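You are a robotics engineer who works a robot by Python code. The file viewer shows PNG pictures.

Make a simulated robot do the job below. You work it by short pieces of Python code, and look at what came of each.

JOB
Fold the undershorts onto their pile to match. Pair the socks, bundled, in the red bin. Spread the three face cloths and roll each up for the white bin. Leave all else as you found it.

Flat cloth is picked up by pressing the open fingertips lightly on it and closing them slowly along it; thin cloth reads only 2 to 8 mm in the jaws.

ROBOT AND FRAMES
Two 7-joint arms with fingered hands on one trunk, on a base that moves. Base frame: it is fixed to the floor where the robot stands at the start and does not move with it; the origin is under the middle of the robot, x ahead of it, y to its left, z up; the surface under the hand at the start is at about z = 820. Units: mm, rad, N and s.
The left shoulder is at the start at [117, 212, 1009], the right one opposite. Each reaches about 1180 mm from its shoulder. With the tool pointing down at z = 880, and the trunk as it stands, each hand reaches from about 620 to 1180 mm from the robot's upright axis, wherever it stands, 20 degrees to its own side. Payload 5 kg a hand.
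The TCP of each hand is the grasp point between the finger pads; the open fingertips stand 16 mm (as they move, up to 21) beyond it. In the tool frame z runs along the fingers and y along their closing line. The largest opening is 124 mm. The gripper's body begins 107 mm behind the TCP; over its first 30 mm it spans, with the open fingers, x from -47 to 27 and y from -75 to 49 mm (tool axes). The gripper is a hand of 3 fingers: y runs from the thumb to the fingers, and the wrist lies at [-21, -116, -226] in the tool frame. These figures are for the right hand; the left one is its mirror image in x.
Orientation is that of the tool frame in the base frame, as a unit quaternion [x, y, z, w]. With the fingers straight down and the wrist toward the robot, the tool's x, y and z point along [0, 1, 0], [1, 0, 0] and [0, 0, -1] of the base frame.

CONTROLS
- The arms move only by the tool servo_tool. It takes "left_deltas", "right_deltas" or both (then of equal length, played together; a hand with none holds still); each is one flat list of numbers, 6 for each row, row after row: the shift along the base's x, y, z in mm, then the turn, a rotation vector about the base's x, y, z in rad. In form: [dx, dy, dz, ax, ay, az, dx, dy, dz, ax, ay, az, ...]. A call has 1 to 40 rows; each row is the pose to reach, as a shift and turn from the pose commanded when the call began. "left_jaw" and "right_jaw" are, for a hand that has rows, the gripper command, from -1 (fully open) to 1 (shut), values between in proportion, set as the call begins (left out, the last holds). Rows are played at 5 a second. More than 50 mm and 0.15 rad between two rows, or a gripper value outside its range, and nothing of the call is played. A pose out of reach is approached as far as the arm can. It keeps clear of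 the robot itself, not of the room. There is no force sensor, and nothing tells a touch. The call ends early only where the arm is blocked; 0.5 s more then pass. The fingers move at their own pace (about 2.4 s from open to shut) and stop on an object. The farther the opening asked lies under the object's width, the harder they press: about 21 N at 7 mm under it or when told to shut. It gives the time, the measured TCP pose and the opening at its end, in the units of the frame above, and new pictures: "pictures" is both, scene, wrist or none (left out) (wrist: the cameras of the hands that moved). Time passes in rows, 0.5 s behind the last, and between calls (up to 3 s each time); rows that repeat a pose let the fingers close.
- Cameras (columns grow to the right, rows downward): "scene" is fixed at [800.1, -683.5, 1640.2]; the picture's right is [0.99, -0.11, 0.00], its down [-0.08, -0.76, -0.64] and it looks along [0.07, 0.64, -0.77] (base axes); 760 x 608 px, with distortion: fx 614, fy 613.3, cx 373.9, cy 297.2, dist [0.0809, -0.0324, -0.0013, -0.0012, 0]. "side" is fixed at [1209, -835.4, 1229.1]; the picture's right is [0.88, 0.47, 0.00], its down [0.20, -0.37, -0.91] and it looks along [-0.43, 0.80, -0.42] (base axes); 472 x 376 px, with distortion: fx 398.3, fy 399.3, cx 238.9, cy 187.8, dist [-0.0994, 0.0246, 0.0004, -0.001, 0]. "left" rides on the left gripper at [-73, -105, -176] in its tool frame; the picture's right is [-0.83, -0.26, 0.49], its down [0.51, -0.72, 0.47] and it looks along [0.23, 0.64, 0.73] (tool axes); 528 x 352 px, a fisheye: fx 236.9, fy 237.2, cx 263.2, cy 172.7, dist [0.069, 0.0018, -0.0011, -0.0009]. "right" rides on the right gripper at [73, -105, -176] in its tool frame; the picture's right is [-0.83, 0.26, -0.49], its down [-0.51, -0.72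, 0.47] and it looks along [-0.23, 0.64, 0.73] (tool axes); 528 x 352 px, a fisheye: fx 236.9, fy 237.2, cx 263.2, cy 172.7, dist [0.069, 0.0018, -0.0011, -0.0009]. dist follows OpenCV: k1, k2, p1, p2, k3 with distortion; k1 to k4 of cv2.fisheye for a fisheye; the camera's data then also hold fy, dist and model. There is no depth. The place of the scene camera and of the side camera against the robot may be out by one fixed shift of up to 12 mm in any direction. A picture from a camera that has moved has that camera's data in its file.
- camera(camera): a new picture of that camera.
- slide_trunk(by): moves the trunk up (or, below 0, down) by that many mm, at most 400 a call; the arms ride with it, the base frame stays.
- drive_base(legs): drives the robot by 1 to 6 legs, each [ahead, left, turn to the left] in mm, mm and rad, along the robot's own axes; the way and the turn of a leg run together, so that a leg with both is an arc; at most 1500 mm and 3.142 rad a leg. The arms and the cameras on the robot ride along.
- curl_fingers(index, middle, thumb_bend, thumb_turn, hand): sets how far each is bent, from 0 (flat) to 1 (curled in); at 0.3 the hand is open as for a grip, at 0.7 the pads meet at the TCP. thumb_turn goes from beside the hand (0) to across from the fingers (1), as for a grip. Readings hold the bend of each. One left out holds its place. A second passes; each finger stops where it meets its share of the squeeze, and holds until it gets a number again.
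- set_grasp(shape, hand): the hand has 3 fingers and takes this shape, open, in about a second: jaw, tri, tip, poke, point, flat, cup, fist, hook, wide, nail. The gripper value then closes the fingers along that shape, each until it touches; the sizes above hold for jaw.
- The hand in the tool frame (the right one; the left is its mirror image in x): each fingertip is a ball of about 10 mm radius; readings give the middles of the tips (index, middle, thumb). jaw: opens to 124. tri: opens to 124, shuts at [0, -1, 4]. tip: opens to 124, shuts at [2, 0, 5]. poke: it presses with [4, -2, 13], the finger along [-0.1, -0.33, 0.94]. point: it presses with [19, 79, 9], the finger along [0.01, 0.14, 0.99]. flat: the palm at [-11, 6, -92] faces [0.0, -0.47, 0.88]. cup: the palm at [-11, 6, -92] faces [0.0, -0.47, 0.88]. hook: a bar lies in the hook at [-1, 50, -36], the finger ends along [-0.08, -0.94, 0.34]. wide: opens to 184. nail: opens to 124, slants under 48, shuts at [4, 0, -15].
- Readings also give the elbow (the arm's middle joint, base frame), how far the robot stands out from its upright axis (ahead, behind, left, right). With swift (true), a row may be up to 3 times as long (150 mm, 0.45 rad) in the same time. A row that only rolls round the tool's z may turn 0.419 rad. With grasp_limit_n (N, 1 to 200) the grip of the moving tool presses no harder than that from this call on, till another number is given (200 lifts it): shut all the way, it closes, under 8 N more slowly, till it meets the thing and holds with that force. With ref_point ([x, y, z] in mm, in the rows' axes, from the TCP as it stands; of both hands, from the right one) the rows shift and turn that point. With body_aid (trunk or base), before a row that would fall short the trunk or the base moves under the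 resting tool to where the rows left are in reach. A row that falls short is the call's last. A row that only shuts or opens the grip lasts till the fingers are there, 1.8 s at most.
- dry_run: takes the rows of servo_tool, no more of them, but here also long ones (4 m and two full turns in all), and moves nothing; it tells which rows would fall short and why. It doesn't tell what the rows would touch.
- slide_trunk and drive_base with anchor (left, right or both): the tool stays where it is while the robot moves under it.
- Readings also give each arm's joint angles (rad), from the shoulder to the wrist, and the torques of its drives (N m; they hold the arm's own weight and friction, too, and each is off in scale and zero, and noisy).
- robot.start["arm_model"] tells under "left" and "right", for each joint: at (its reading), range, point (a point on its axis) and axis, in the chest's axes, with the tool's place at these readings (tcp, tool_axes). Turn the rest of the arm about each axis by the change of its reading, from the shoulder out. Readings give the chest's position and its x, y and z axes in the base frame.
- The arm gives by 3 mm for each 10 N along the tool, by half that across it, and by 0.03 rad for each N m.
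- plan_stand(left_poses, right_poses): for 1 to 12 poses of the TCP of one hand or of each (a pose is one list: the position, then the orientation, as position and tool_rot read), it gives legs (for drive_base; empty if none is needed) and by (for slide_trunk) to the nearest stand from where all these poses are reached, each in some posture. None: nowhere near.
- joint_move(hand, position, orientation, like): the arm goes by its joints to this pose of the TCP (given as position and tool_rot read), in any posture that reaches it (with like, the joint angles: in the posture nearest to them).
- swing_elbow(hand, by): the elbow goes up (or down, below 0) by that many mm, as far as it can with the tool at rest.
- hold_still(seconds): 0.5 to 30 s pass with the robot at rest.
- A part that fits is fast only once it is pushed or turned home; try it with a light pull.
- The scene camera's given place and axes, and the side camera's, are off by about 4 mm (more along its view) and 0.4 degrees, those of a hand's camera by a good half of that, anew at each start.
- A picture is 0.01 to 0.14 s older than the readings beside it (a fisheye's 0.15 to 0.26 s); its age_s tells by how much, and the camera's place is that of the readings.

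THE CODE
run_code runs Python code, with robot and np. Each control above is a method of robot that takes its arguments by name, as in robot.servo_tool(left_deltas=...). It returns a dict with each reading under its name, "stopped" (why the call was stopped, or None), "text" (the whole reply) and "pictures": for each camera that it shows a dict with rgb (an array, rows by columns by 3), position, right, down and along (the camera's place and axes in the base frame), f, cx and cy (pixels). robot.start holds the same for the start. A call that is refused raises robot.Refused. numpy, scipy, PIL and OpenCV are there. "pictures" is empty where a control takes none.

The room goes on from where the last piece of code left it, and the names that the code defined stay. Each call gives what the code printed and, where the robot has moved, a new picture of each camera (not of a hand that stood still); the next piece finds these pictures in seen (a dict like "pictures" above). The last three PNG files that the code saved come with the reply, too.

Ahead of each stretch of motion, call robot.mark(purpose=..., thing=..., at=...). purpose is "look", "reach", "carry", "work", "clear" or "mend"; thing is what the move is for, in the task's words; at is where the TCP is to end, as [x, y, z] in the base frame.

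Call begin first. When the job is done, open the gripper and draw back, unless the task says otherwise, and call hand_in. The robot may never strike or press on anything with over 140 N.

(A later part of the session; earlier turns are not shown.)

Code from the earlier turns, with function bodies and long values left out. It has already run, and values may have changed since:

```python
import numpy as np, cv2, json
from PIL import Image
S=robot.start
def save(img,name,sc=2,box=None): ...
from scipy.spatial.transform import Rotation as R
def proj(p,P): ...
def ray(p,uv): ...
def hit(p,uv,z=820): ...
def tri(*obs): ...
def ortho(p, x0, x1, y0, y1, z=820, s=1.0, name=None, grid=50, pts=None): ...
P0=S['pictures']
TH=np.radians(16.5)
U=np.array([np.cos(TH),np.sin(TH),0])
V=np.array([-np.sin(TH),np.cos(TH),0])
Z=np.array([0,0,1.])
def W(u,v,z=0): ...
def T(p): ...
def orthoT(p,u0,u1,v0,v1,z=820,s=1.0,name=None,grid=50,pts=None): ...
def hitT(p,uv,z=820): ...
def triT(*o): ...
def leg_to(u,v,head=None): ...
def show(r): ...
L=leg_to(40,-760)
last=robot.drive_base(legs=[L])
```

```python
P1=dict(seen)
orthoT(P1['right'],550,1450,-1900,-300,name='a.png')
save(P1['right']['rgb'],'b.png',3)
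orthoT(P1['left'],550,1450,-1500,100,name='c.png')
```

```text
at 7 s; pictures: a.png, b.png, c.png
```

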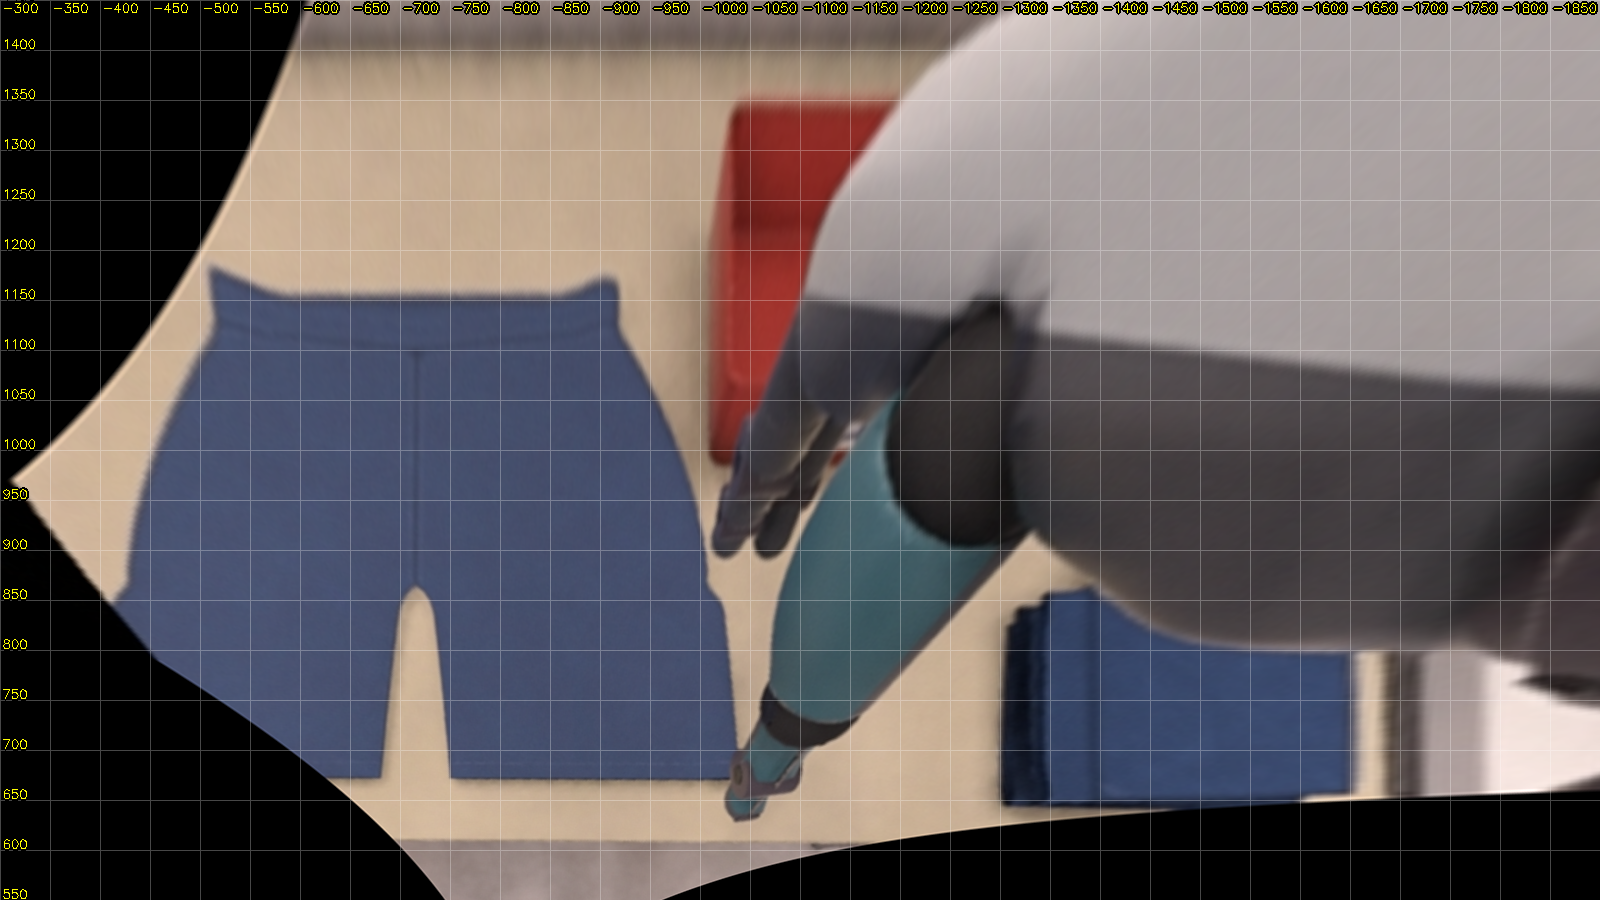

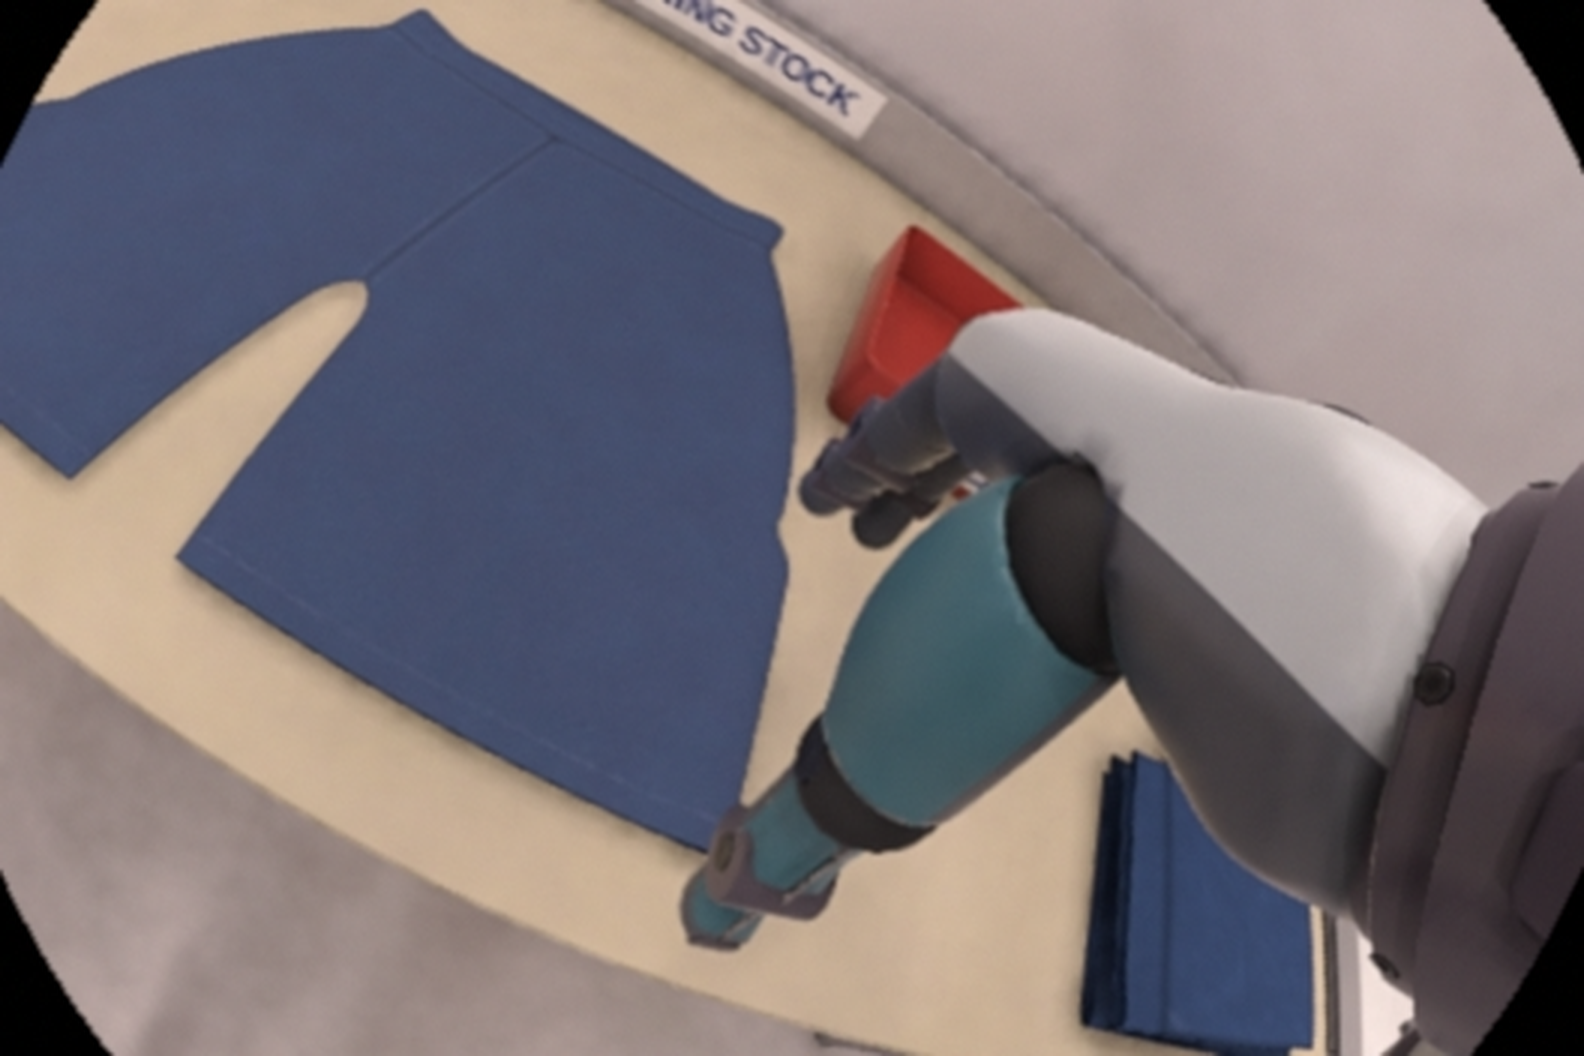

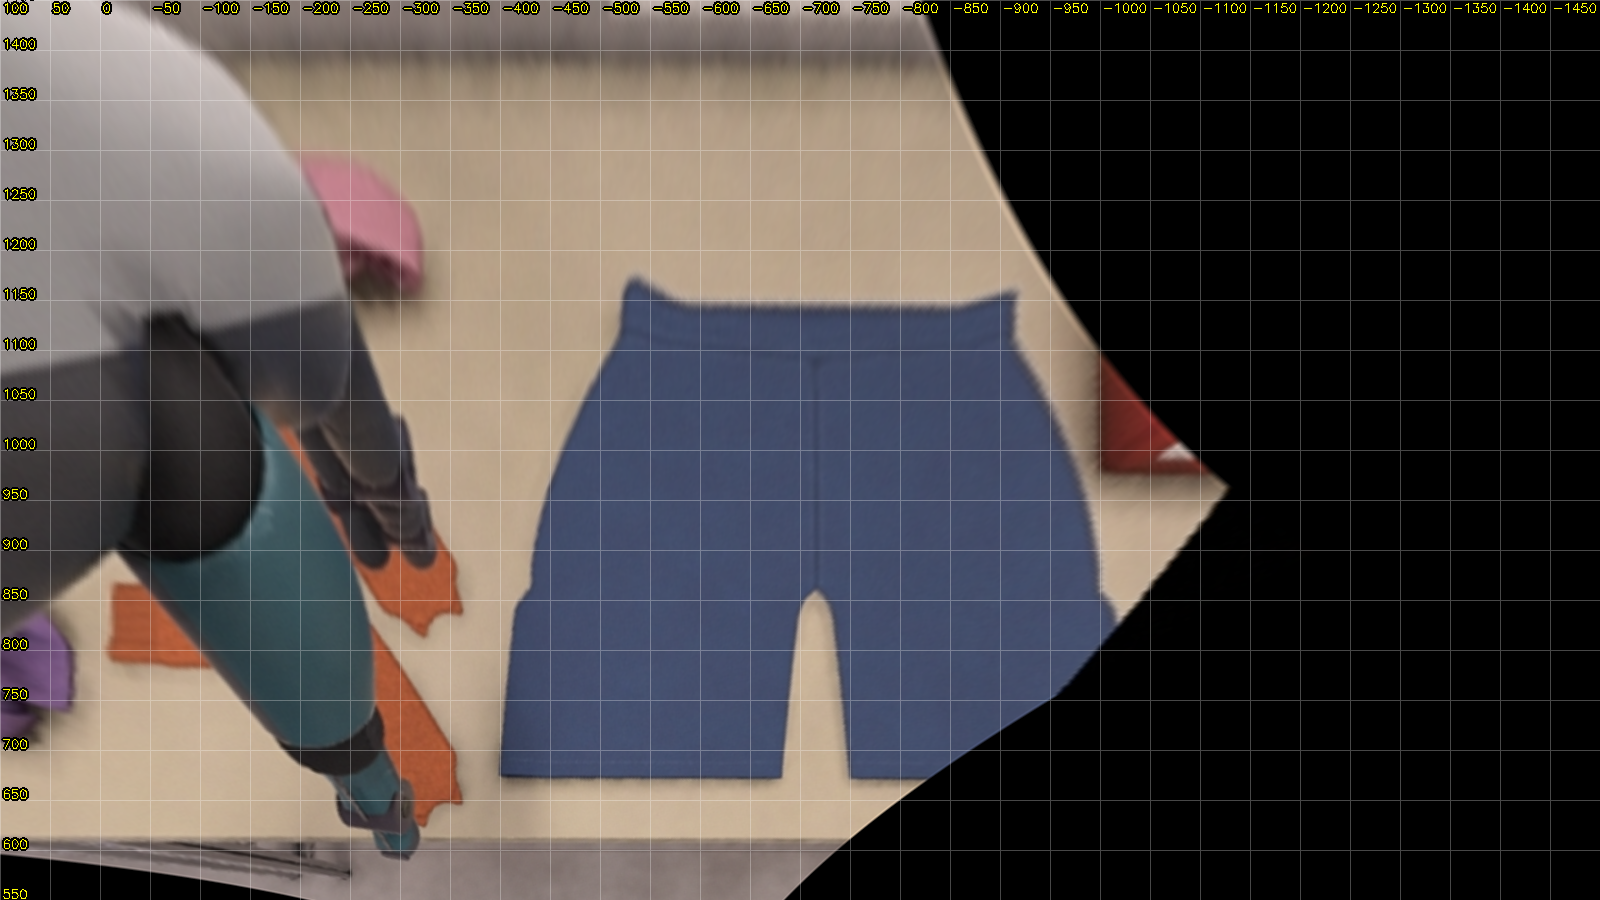

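```python
RT=R.from_rotvec([0,0,TH])
R0=R.from_matrix(np.array([[0,1,0],[1,0,0],[0,0,-1.]]).T)
def ori(yaw=0,pitch=0,roll=0):
    # table frame, degrees. yaw: left positive. pitch>0: fingers point ahead (away from wrist). roll>0: fingers point to the hand's left
    return RT*R.from_euler('z',yaw,degrees=True)*R.from_euler('y',-pitch,degrees=True)*R.from_euler('x',roll,degrees=True)*R0
cmd={}
def sync(r=None,hands=('left','right')):
    r=r or last
    for h in hands: cmd[h]=(np.array(r[h+'_position'],float),R.from_quat(r[h+'_tool_rot']))
sync()
from scipy.spatial.transform import Slerp
def pose(u,v,z,yaw=0,pitch=0,roll=0): return (W(u,v,z),ori(yaw,pitch,roll))
def nsteps(a,b,step=45,rs=0.14):
    return max(1,int(np.ceil(max(np.linalg.norm(b[0]-a[0])/step,(b[1]*a[1].inv()).magnitude()/rs))))
def interp(a,b,n):
    d=(b[1]*a[1].inv()).as_rotvec()
    return [(a[0]+(b[0]-a[0])*t,R.from_rotvec(d*t)*a[1]) for t in np.arange(1,n+1)/n]
def build(L=None,Rr=None,step=45):
    # L,Rr: lists of waypoints (equal length when both); step scalar or list
    hs={h:w for h,w in(('left',L),('right',Rr)) if w is not None}
    m=len(next(iter(hs.values()))); st=step if hasattr(step,'__len__') else [step]*m
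    out={h:[] for h in hs}; cur={h:cmd[h] for h in hs}
    for i in range(m):
        n=max(nsteps(cur[h],hs[h][i],st[i]) for h in hs)
        for h in hs: out[h]+=interp(cur[h],hs[h][i],n); cur[h]=hs[h][i]
    return out
def deltas(h,rows):
    return [float(x) for p,r in rows for x in np.r_[p-cmd[h][0],(r*cmd[h][1].inv()).as_rotvec()]]
def dry(L=None,Rr=None,step=45):
    o=build(L,Rr,step)
    if len(next(iter(o.values())))>40: o={h:w for h,w in(('left',L),('right',Rr)) if w is not None}
    r=robot.dry_run(**{h+'_deltas':deltas(h,w) for h,w in o.items()}); print(r['text']); return r
def play(o,lj=None,rj=None,quiet=False,**kw):
    global last
    n=len(next(iter(o.values())))
    for i in range(0,n,40):
        a={h+'_deltas':deltas(h,w[i:i+40]) for h,w in o.items()}
        if lj is not None and 'left' in o: a['left_jaw']=lj
        if rj is not None and 'right' in o: a['right_jaw']=rj
        last=robot.servo_tool(**a,**kw)
        for h,w in o.items(): cmd[h]=w[i:i+40][-1]
        err={h:round(float(np.linalg.norm(np.array(last[h+'_position'])-cmd[h][0])),1) for h in o}
        if last['stopped'] or max(err.values())>25:
            print('!!',last['text']); sync(hands=list(o)); show(last); raise RuntimeError('stopped')
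    if not quiet: show(last); print('  err',err)
    return last
def go(L=None,Rr=None,step=45,lj=None,rj=None,**kw): return play(build(L,Rr,step),lj,rj,**kw)
def jaw(w): return float(np.clip(1-2*w/124,-1,1))
def mark(purpose,thing,p): robot.mark(purpose=purpose,thing=thing,at=[float(x) for x in (p[0] if isinstance(p,tuple) else p)])
r=dry(Rr=[pose(620,-1440,1000,-70)])
print(r.keys())
```

```text
every row is in reach
right fingertips at the last pose, as now bent (base frame): [[1053.0, -1258.0, 997.0], [1034.0, -1274.0, 996.0], [961.0, -1149.0, 998.0]]
dict_keys(['stopped', 'text', 'every row is in reach', 'right fingertips at the last pose, as now bent (base frame)', 'pictures'])
at 7 s; pictures: scene, side
```

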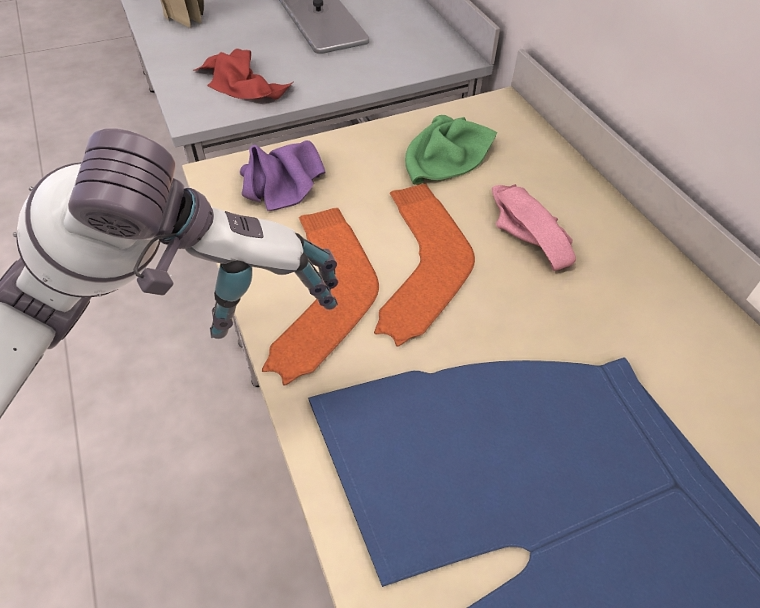

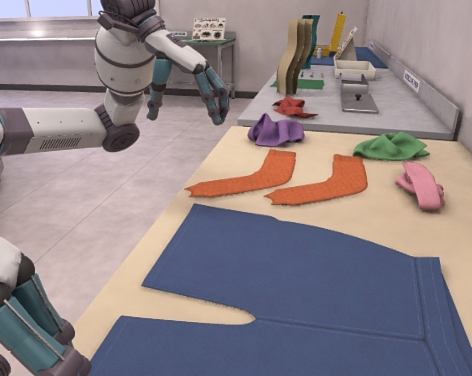

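```python
CAMOFF={}
for h in('left','right'):
    Rt=R.from_quat(S[h+'_tool_rot']); p=P0[h]
    CAMOFF[h]={k:Rt.inv().apply(np.array(p[k])-(np.array(S[h+'_position']) if k=='position' else 0)) for k in('position','right','down','along')}
def camat(h,ps):
    p=dict(P0[h])
    for k,v in CAMOFF[h].items(): p[k]=ps[1].apply(v)+(ps[0] if k=='position' else 0)
    return p
def rect(u0,u1,v0,v1,z):
    c=[W(u0,v0,z),W(u0,v1,z),W(u1,v1,z),W(u1,v0,z),W(u0,v0,z)]
    return np.concatenate([np.linspace(c[i],c[i+1],10) for i in range(4)])
def sim(h,ps,shapes):
    im=(P0[h]['rgb']*0.6).astype(np.uint8); p=camat(h,ps)
    for s in shapes: cv2.polylines(im,[proj(p,s).astype(np.int32)],False,(255,255,0),1)
    return im
sh=[rect(645,830,-1580,-1300,850),rect(980,1230,-1200,-1000,900),rect(980,1300,-1550,-1250,900)]
ims=[sim('right',q,sh) for q in[pose(620,-1440,1000,-70),pose(640,-1520,1000,-50),pose(660,-1560,1000,-30),pose(640,-1500,1000,-60,-10)]]
Image.fromarray(np.vstack([np.hstack(ims[:2]),np.hstack(ims[2:])])).save('a.png')
```

```text
at 7 s; pictures: a.png
```

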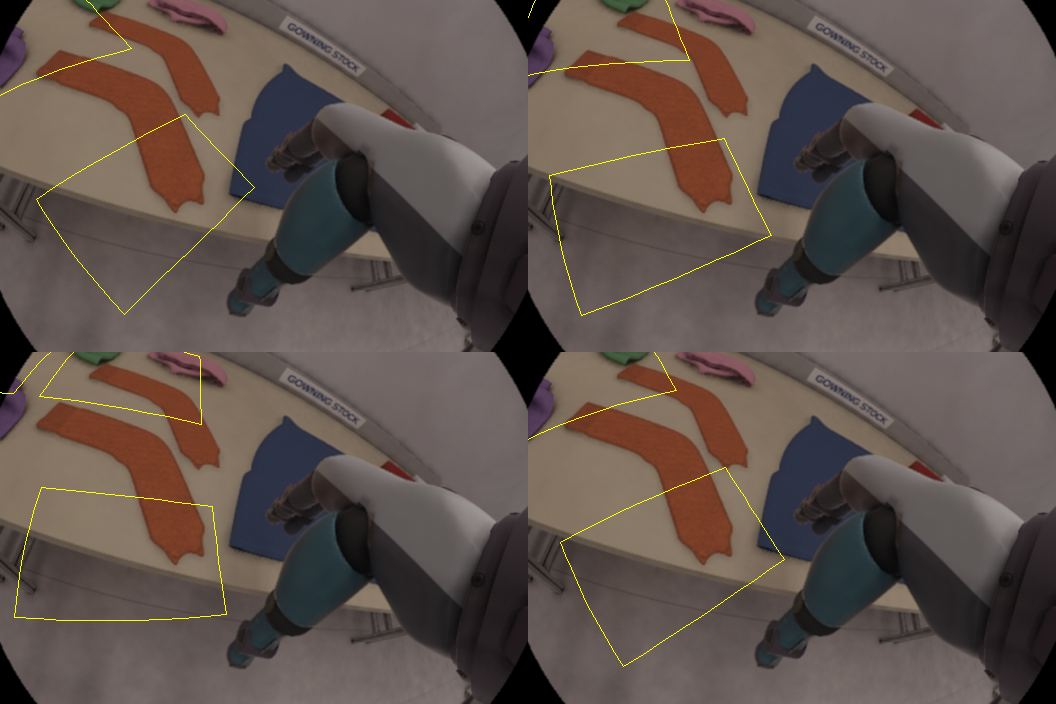

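```python
c=[pose(680,-1560,1000,-15,10,5),pose(700,-1540,1020,-15,10,10),pose(680,-1520,1020,-20,10,15),pose(720,-1580,1020,-10,10,0)]
ims=[sim('right',q,sh) for q in c]
Image.fromarray(np.vstack([np.hstack(ims[:2]),np.hstack(ims[2:])])).save('a.png')
for q in c: dry(Rr=[q])
```

```text
every row is in reach
right fingertips at the last pose, as now bent (base frame): [[1165.0, -1293.0, 1010.0], [1168.0, -1318.0, 1007.0], [1025.0, -1306.0, 986.0]]
every row is in reach
right fingertips at the last pose, as now bent (base frame): [[1179.0, -1268.0, 1031.0], [1181.0, -1292.0, 1025.0], [1038.0, -1281.0, 1006.0]]
every row is in reach
right fingertips at the last pose, as now bent (base frame): [[1154.0, -1261.0, 1031.0], [1155.0, -1285.0, 1024.0], [1013.0, -1261.0, 1006.0]]
right hand would fall short: row 13, 14 (row 13: joint 7 at its end (1 is at the shoulder); short by 32.0 mm and 0.017 rad; another posture of the arm reaches the last pose; with body_aid the robot looks for a place from which the rows are in reach)
right fingertips at the last pose, as now bent (base frame): [[1208.0, -1295.0, 1029.0], [1212.0, -1320.0, 1028.0], [1069.0, -1320.0, 1006.0]]
at 7 s; pictures: scene, side, a.png
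```

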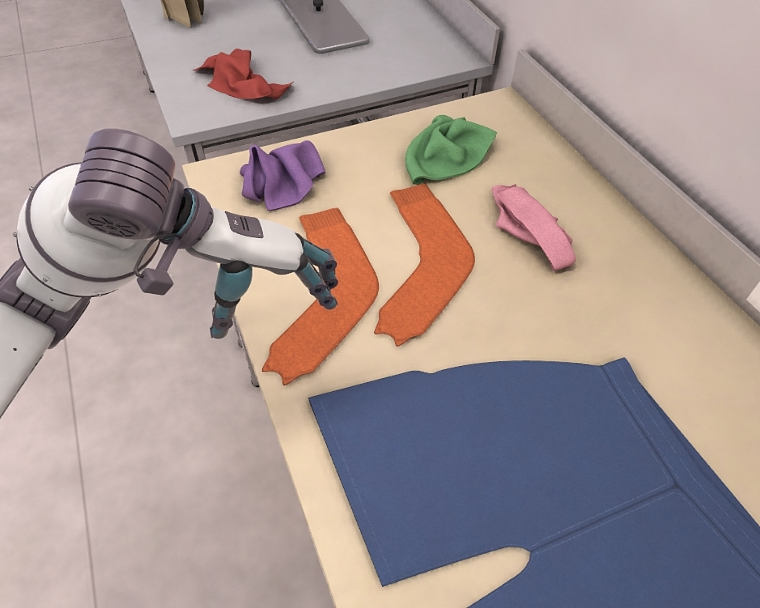

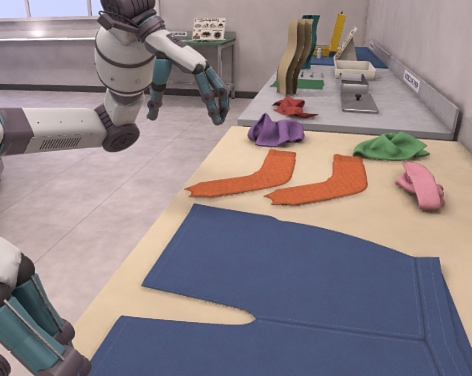

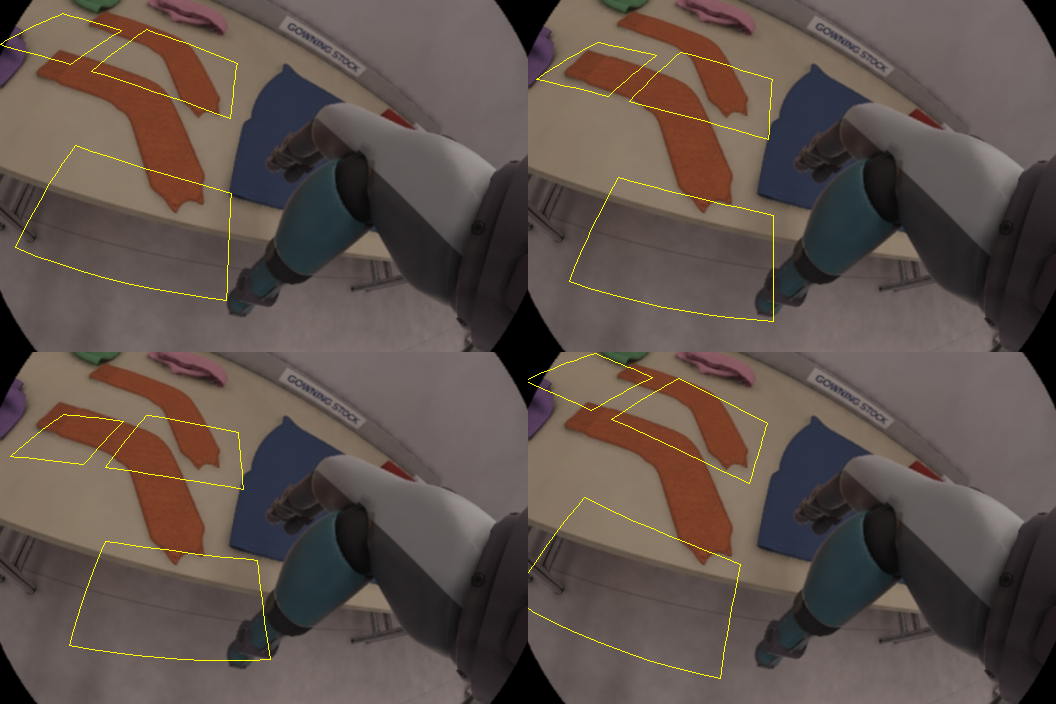

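```python
q=pose(675,-1570,1000,-18,10,6)
mark('look','pile of undershorts',q)
go(Rr=[q],step=48)
P2=robot.camera(camera='right')['pictures']['right']
save(P2['rgb'],'a.png',3)
orthoT(P2,550,1450,-1800,-850,name='b.png',s=1.3)
```

```text
t 10.3 stop None base [  35. -769.] -0.006
  left [ 650.  -375.9 1013.1] w 123.7 j [1.599, 1.115, -0.112, 2.187, 1.288, -1.95, 0.646] elb [ 348. -131.  902.]
  right [  673.9 -1573.4   999.5] w 123.8 j [1.801, 1.749, -0.796, 1.527, -1.513, 1.061, -2.986] elb [  110. -1455.  1059.]
  err {'right': 3.6}
at 10 s; pictures: scene, right, side, a.png, b.png
```

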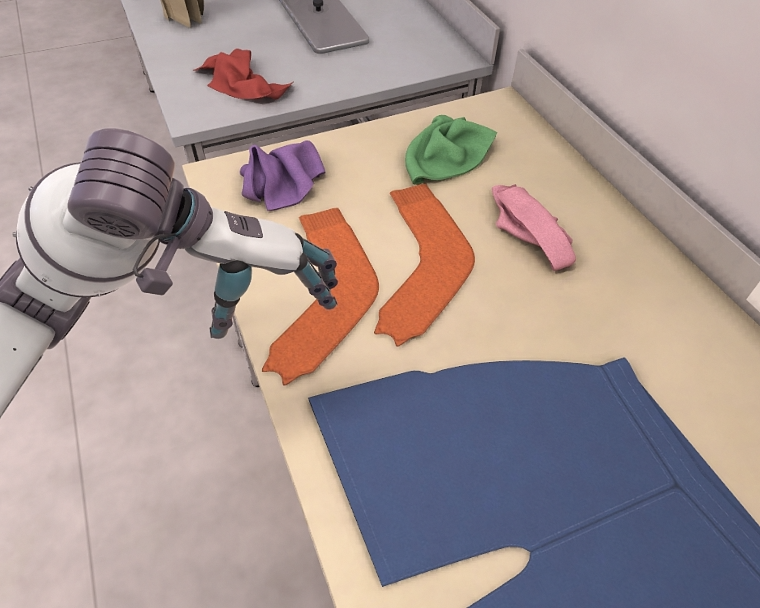

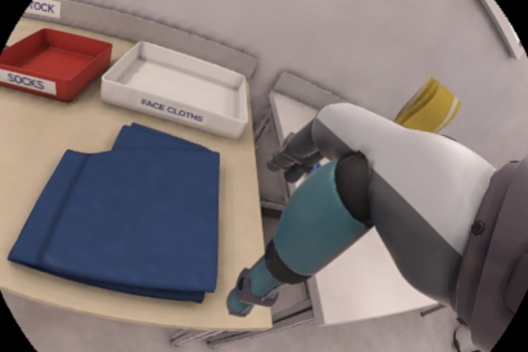

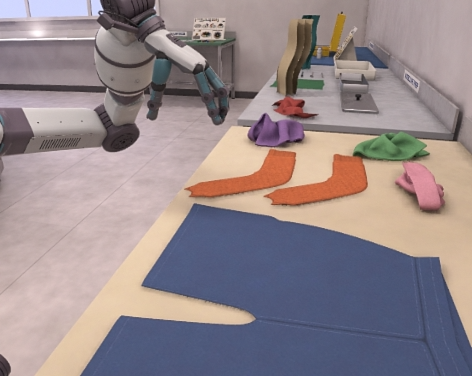

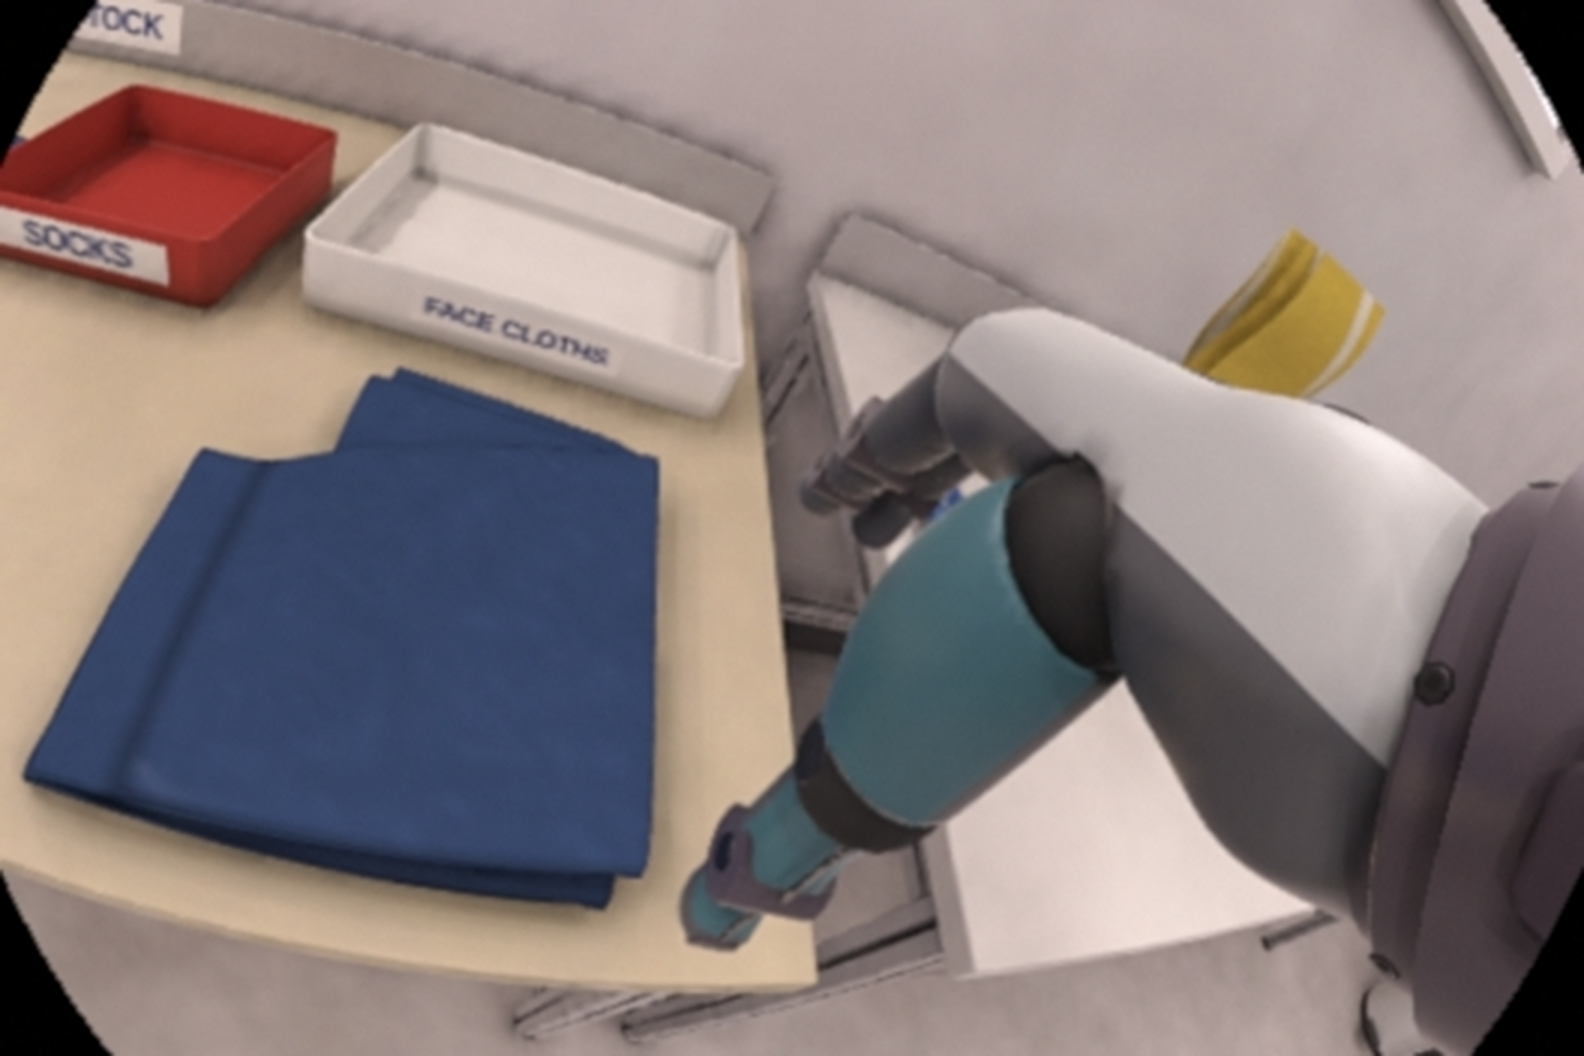

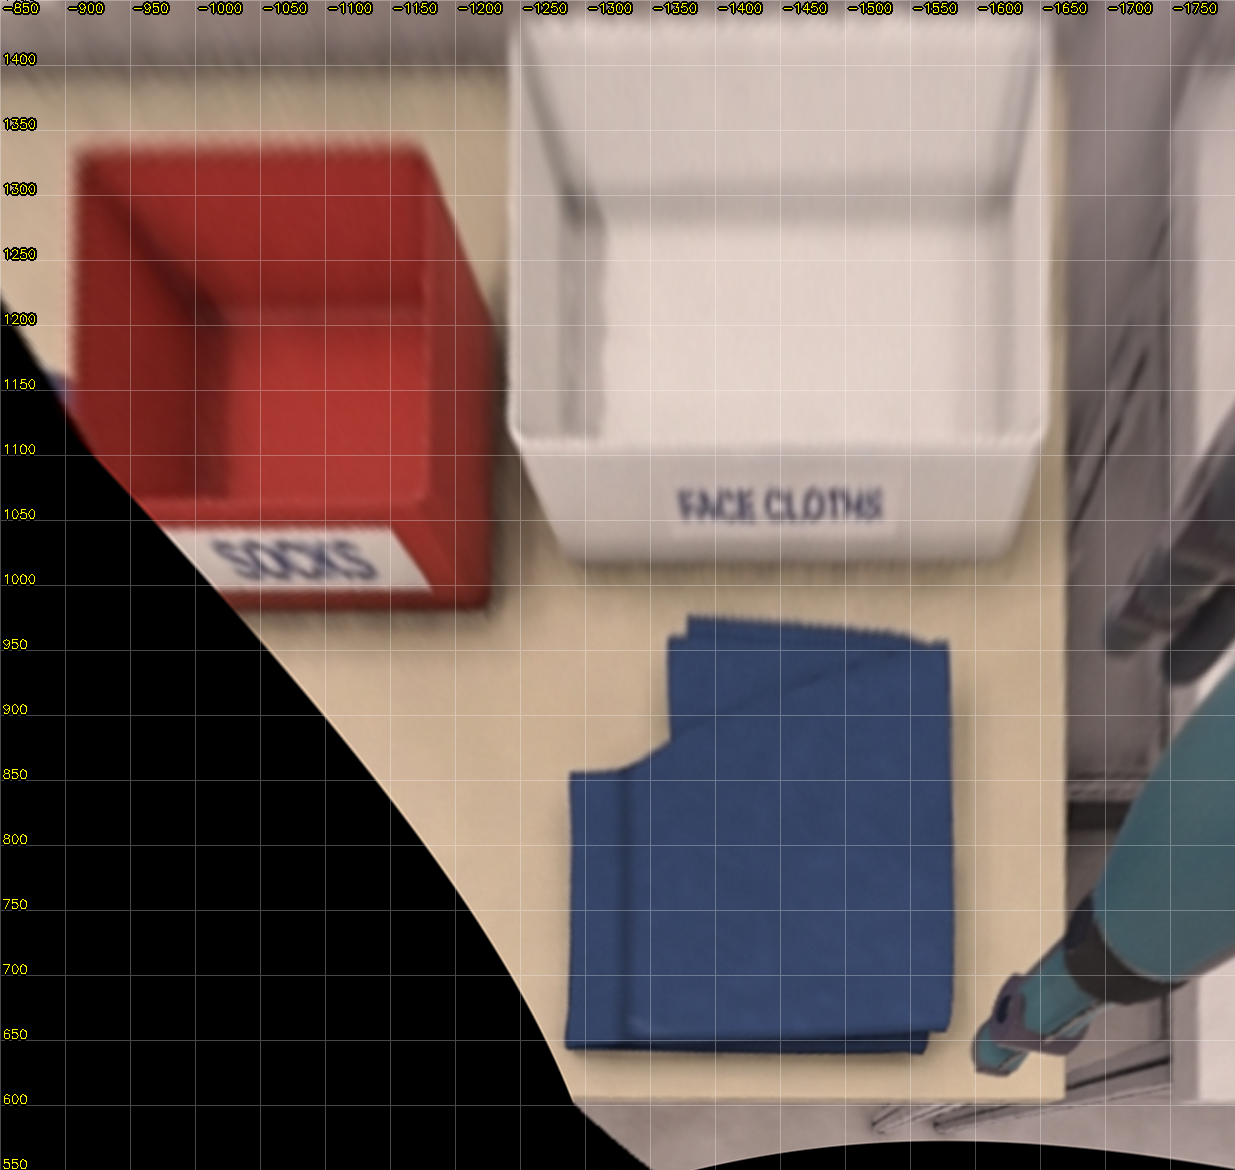

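```python
def avg(cam,n=6):
    ps=[robot.camera(camera=cam)['pictures'][cam] for i in range(n)]
    p=dict(ps[-1]); p['rgb']=np.mean([q['rgb'] for q in ps],0).round().astype(np.uint8); return p
P2=avg('right')
def zoom(p,box,name,sc=5,gain=1,ticks=10):
    im=p['rgb'] if isinstance(p,dict) else p
    x0,y0,x1,y1=box
    c=np.clip(im[y0:y1,x0:x1].astype(float)*gain,0,255).astype(np.uint8)
    c=cv2.resize(c,None,fx=sc,fy=sc,interpolation=cv2.INTER_CUBIC)
    if ticks:
        for x in range(-(-x0//ticks)*ticks,x1,ticks):
            X=int((x-x0+.5)*sc); cv2.line(c,(X,0),(X,8),(255,255,0),1)
            if x%(2*ticks)==0: cv2.putText(c,str(x),(X-10,20),0,0.4,(0,0,0),3);cv2.putText(c,str(x),(X-10,20),0,0.4,(255,255,0),1)
        for y in range(-(-y0//ticks)*ticks,y1,ticks):
            Y=int((y-y0+.5)*sc); cv2.line(c,(0,Y),(8,Y),(255,255,0),1)
            if y%(2*ticks)==0: cv2.putText(c,str(y),(10,Y+4),0,0.4,(0,0,0),3);cv2.putText(c,str(y),(10,Y+4),0,0.4,(255,255,0),1)
    if name: Image.fromarray(c).save(name)
    return c
zoom(P2,(0,110,240,315),'a.png',6,2.0)
zoom(P1['right'],(345,235,460,352),'b.png',9,2.2)
```

```text
at 10 s; pictures: a.png, b.png
```

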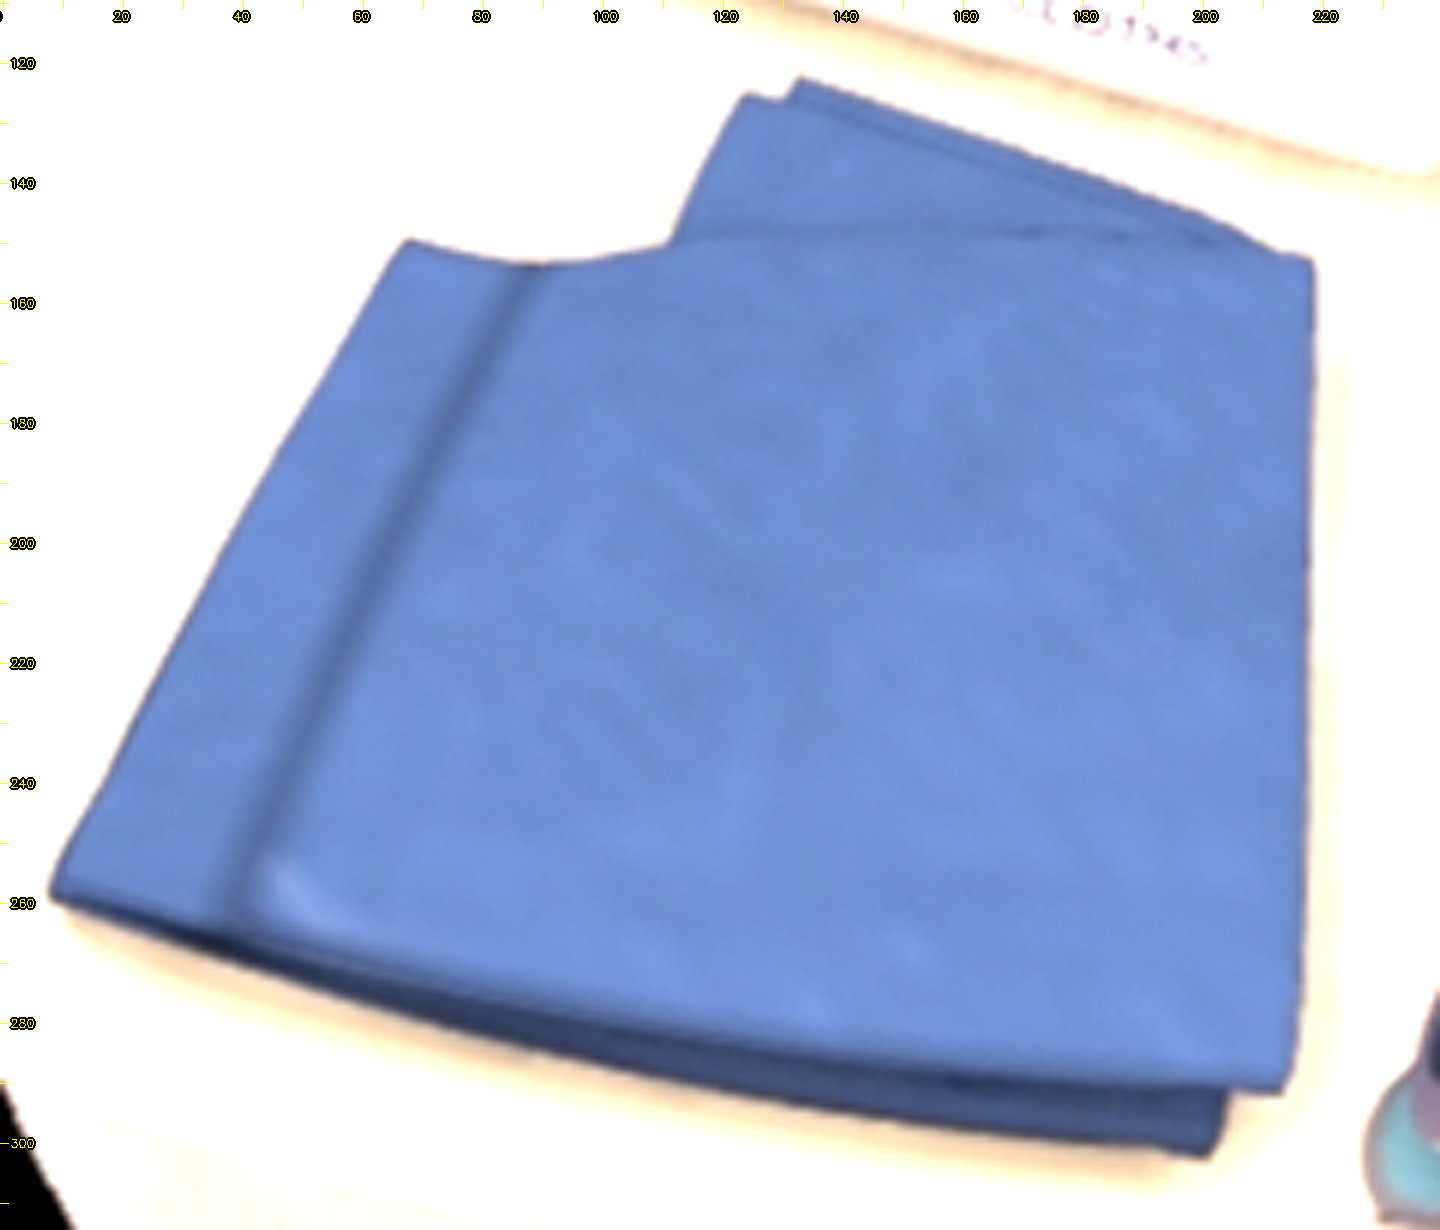

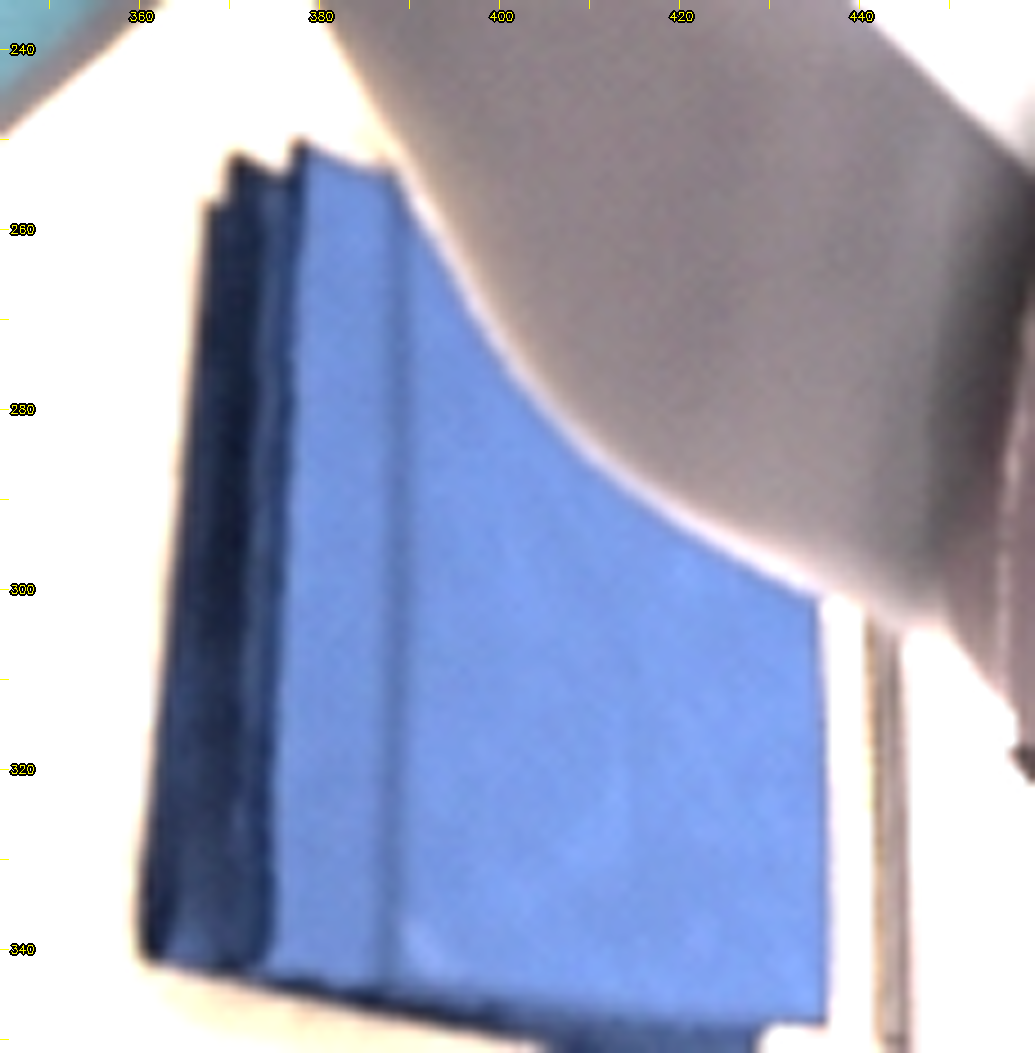

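```python
A=P1['right']
print('waist far',triT((P2,(67.5,149.5)),(A,(378.5,250.5))))
print('waist near',triT((P2,(8.5,258)),(A,(375,341.5))))
print('fold near',triT((P2,(213,291)),(A,(436,348))))
print('seam far',triT((P2,(89,153.5)),(A,(388,253.5))))
print('red back-left top',triT((P2,(45.5,28.5)),(A,(304,75.5))))
print('red back-left bottom',triT((P2,(43,46)),(A,(300,92))))
for z in(855,):
  for uv in[(67.5,149.5),(8.5,258),(213,291),(218,152.5),(132.5,122.5),(123.5,125),(111,150),(201,302)]: print(uv,hitT(P2,uv,z))
for uv in[(360,341),(367.5,257),(370.5,252)]: print(uv,hitT(A,uv,820),hitT(A,uv,835))
for z in (875,880,885):
  print(z,[hitT(P2,np.array(uv)/3,z)[:2] for uv in[(305,232),(422,123),(735,228),(742,368),(135,85),(337,130),(205,243)]])
print([hitT(P2,np.array(uv)/3,820)[:2] for uv in[(305,300),(715,418),(205,308)]])
orthoT(P2,550,1050,-1700,-1200,z=855,name='b.png',s=2)
```

```text
waist far (array([  830.3, -1306.2,   850.4]), [1.3, 1.3])
waist near (array([  640.8, -1304.7,   852.9]), [3.4, 3.4])
fold near (array([  650.8, -1567.7,   853.6]), [2.0, 2.0])
seam far (array([  836.3, -1343.2,   849.3]), [2.1, 2.1])
red back-left top (array([ 1201.6, -1012.2,   877.9]), [1.1, 1.1])
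red back-left bottom (array([ 1169.7, -1027.6,   842.5]), [4.0, 4.0])
(67.5, 149.5) [  824.7 -1309.2   855. ]
(8.5, 258) [  636.8 -1306.3   855. ]
(213, 291) [  648.4 -1567.1   855. ]
(218, 152.5) [  915.1 -1566.8   855. ]
(132.5, 122.5) [  932.2 -1389.6   855. ]
(123.5, 125) [  918.2 -1376.2   855. ]
(111, 150) [  848.6 -1377.6   855. ]
(201, 302) [  632.4 -1551.4   855. ]
(360, 341) [  644.8 -1303.1   820. ] [  642.5 -1284.9   835. ]
(367.5, 257) [  824.9 -1307.5   820. ] [  814.3 -1289.1   835. ]
(370.5, 252) [  841.1 -1317.9   820. ] [  829.7 -1299.    835. ]
875 [array([ 1026.7, -1282.1]), array([ 1288. , -1284.7]), array([ 1293.6, -1629.9]), array([ 1023.7, -1626.9]), array([ 1205.7, -1007.1]), array([ 1213.9, -1224.7]), array([  980.8, -1226.5])]
880 [array([ 1018.6, -1285.6]), array([ 1275.4, -1288.1]), array([ 1280.9, -1627.3]), array([ 1015.7, -1624.4]), array([ 1194.5, -1015.3]), array([ 1202.5, -1229.1]), array([  973.5, -1230.9])]
885 [array([ 1010.5, -1289. ]), array([ 1262.7, -1291.5]), array([ 1268.1, -1624.7]), array([ 1007.6, -1621.8]), array([ 1183.3, -1023.5]), array([ 1191.2, -1233.6]), array([  966.2, -1235.3])]
[array([ 1022.2, -1287.3]), array([ 1024.5, -1626.7]), array([  981.9, -1223.7])]
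at 10 s; pictures: b.png
```

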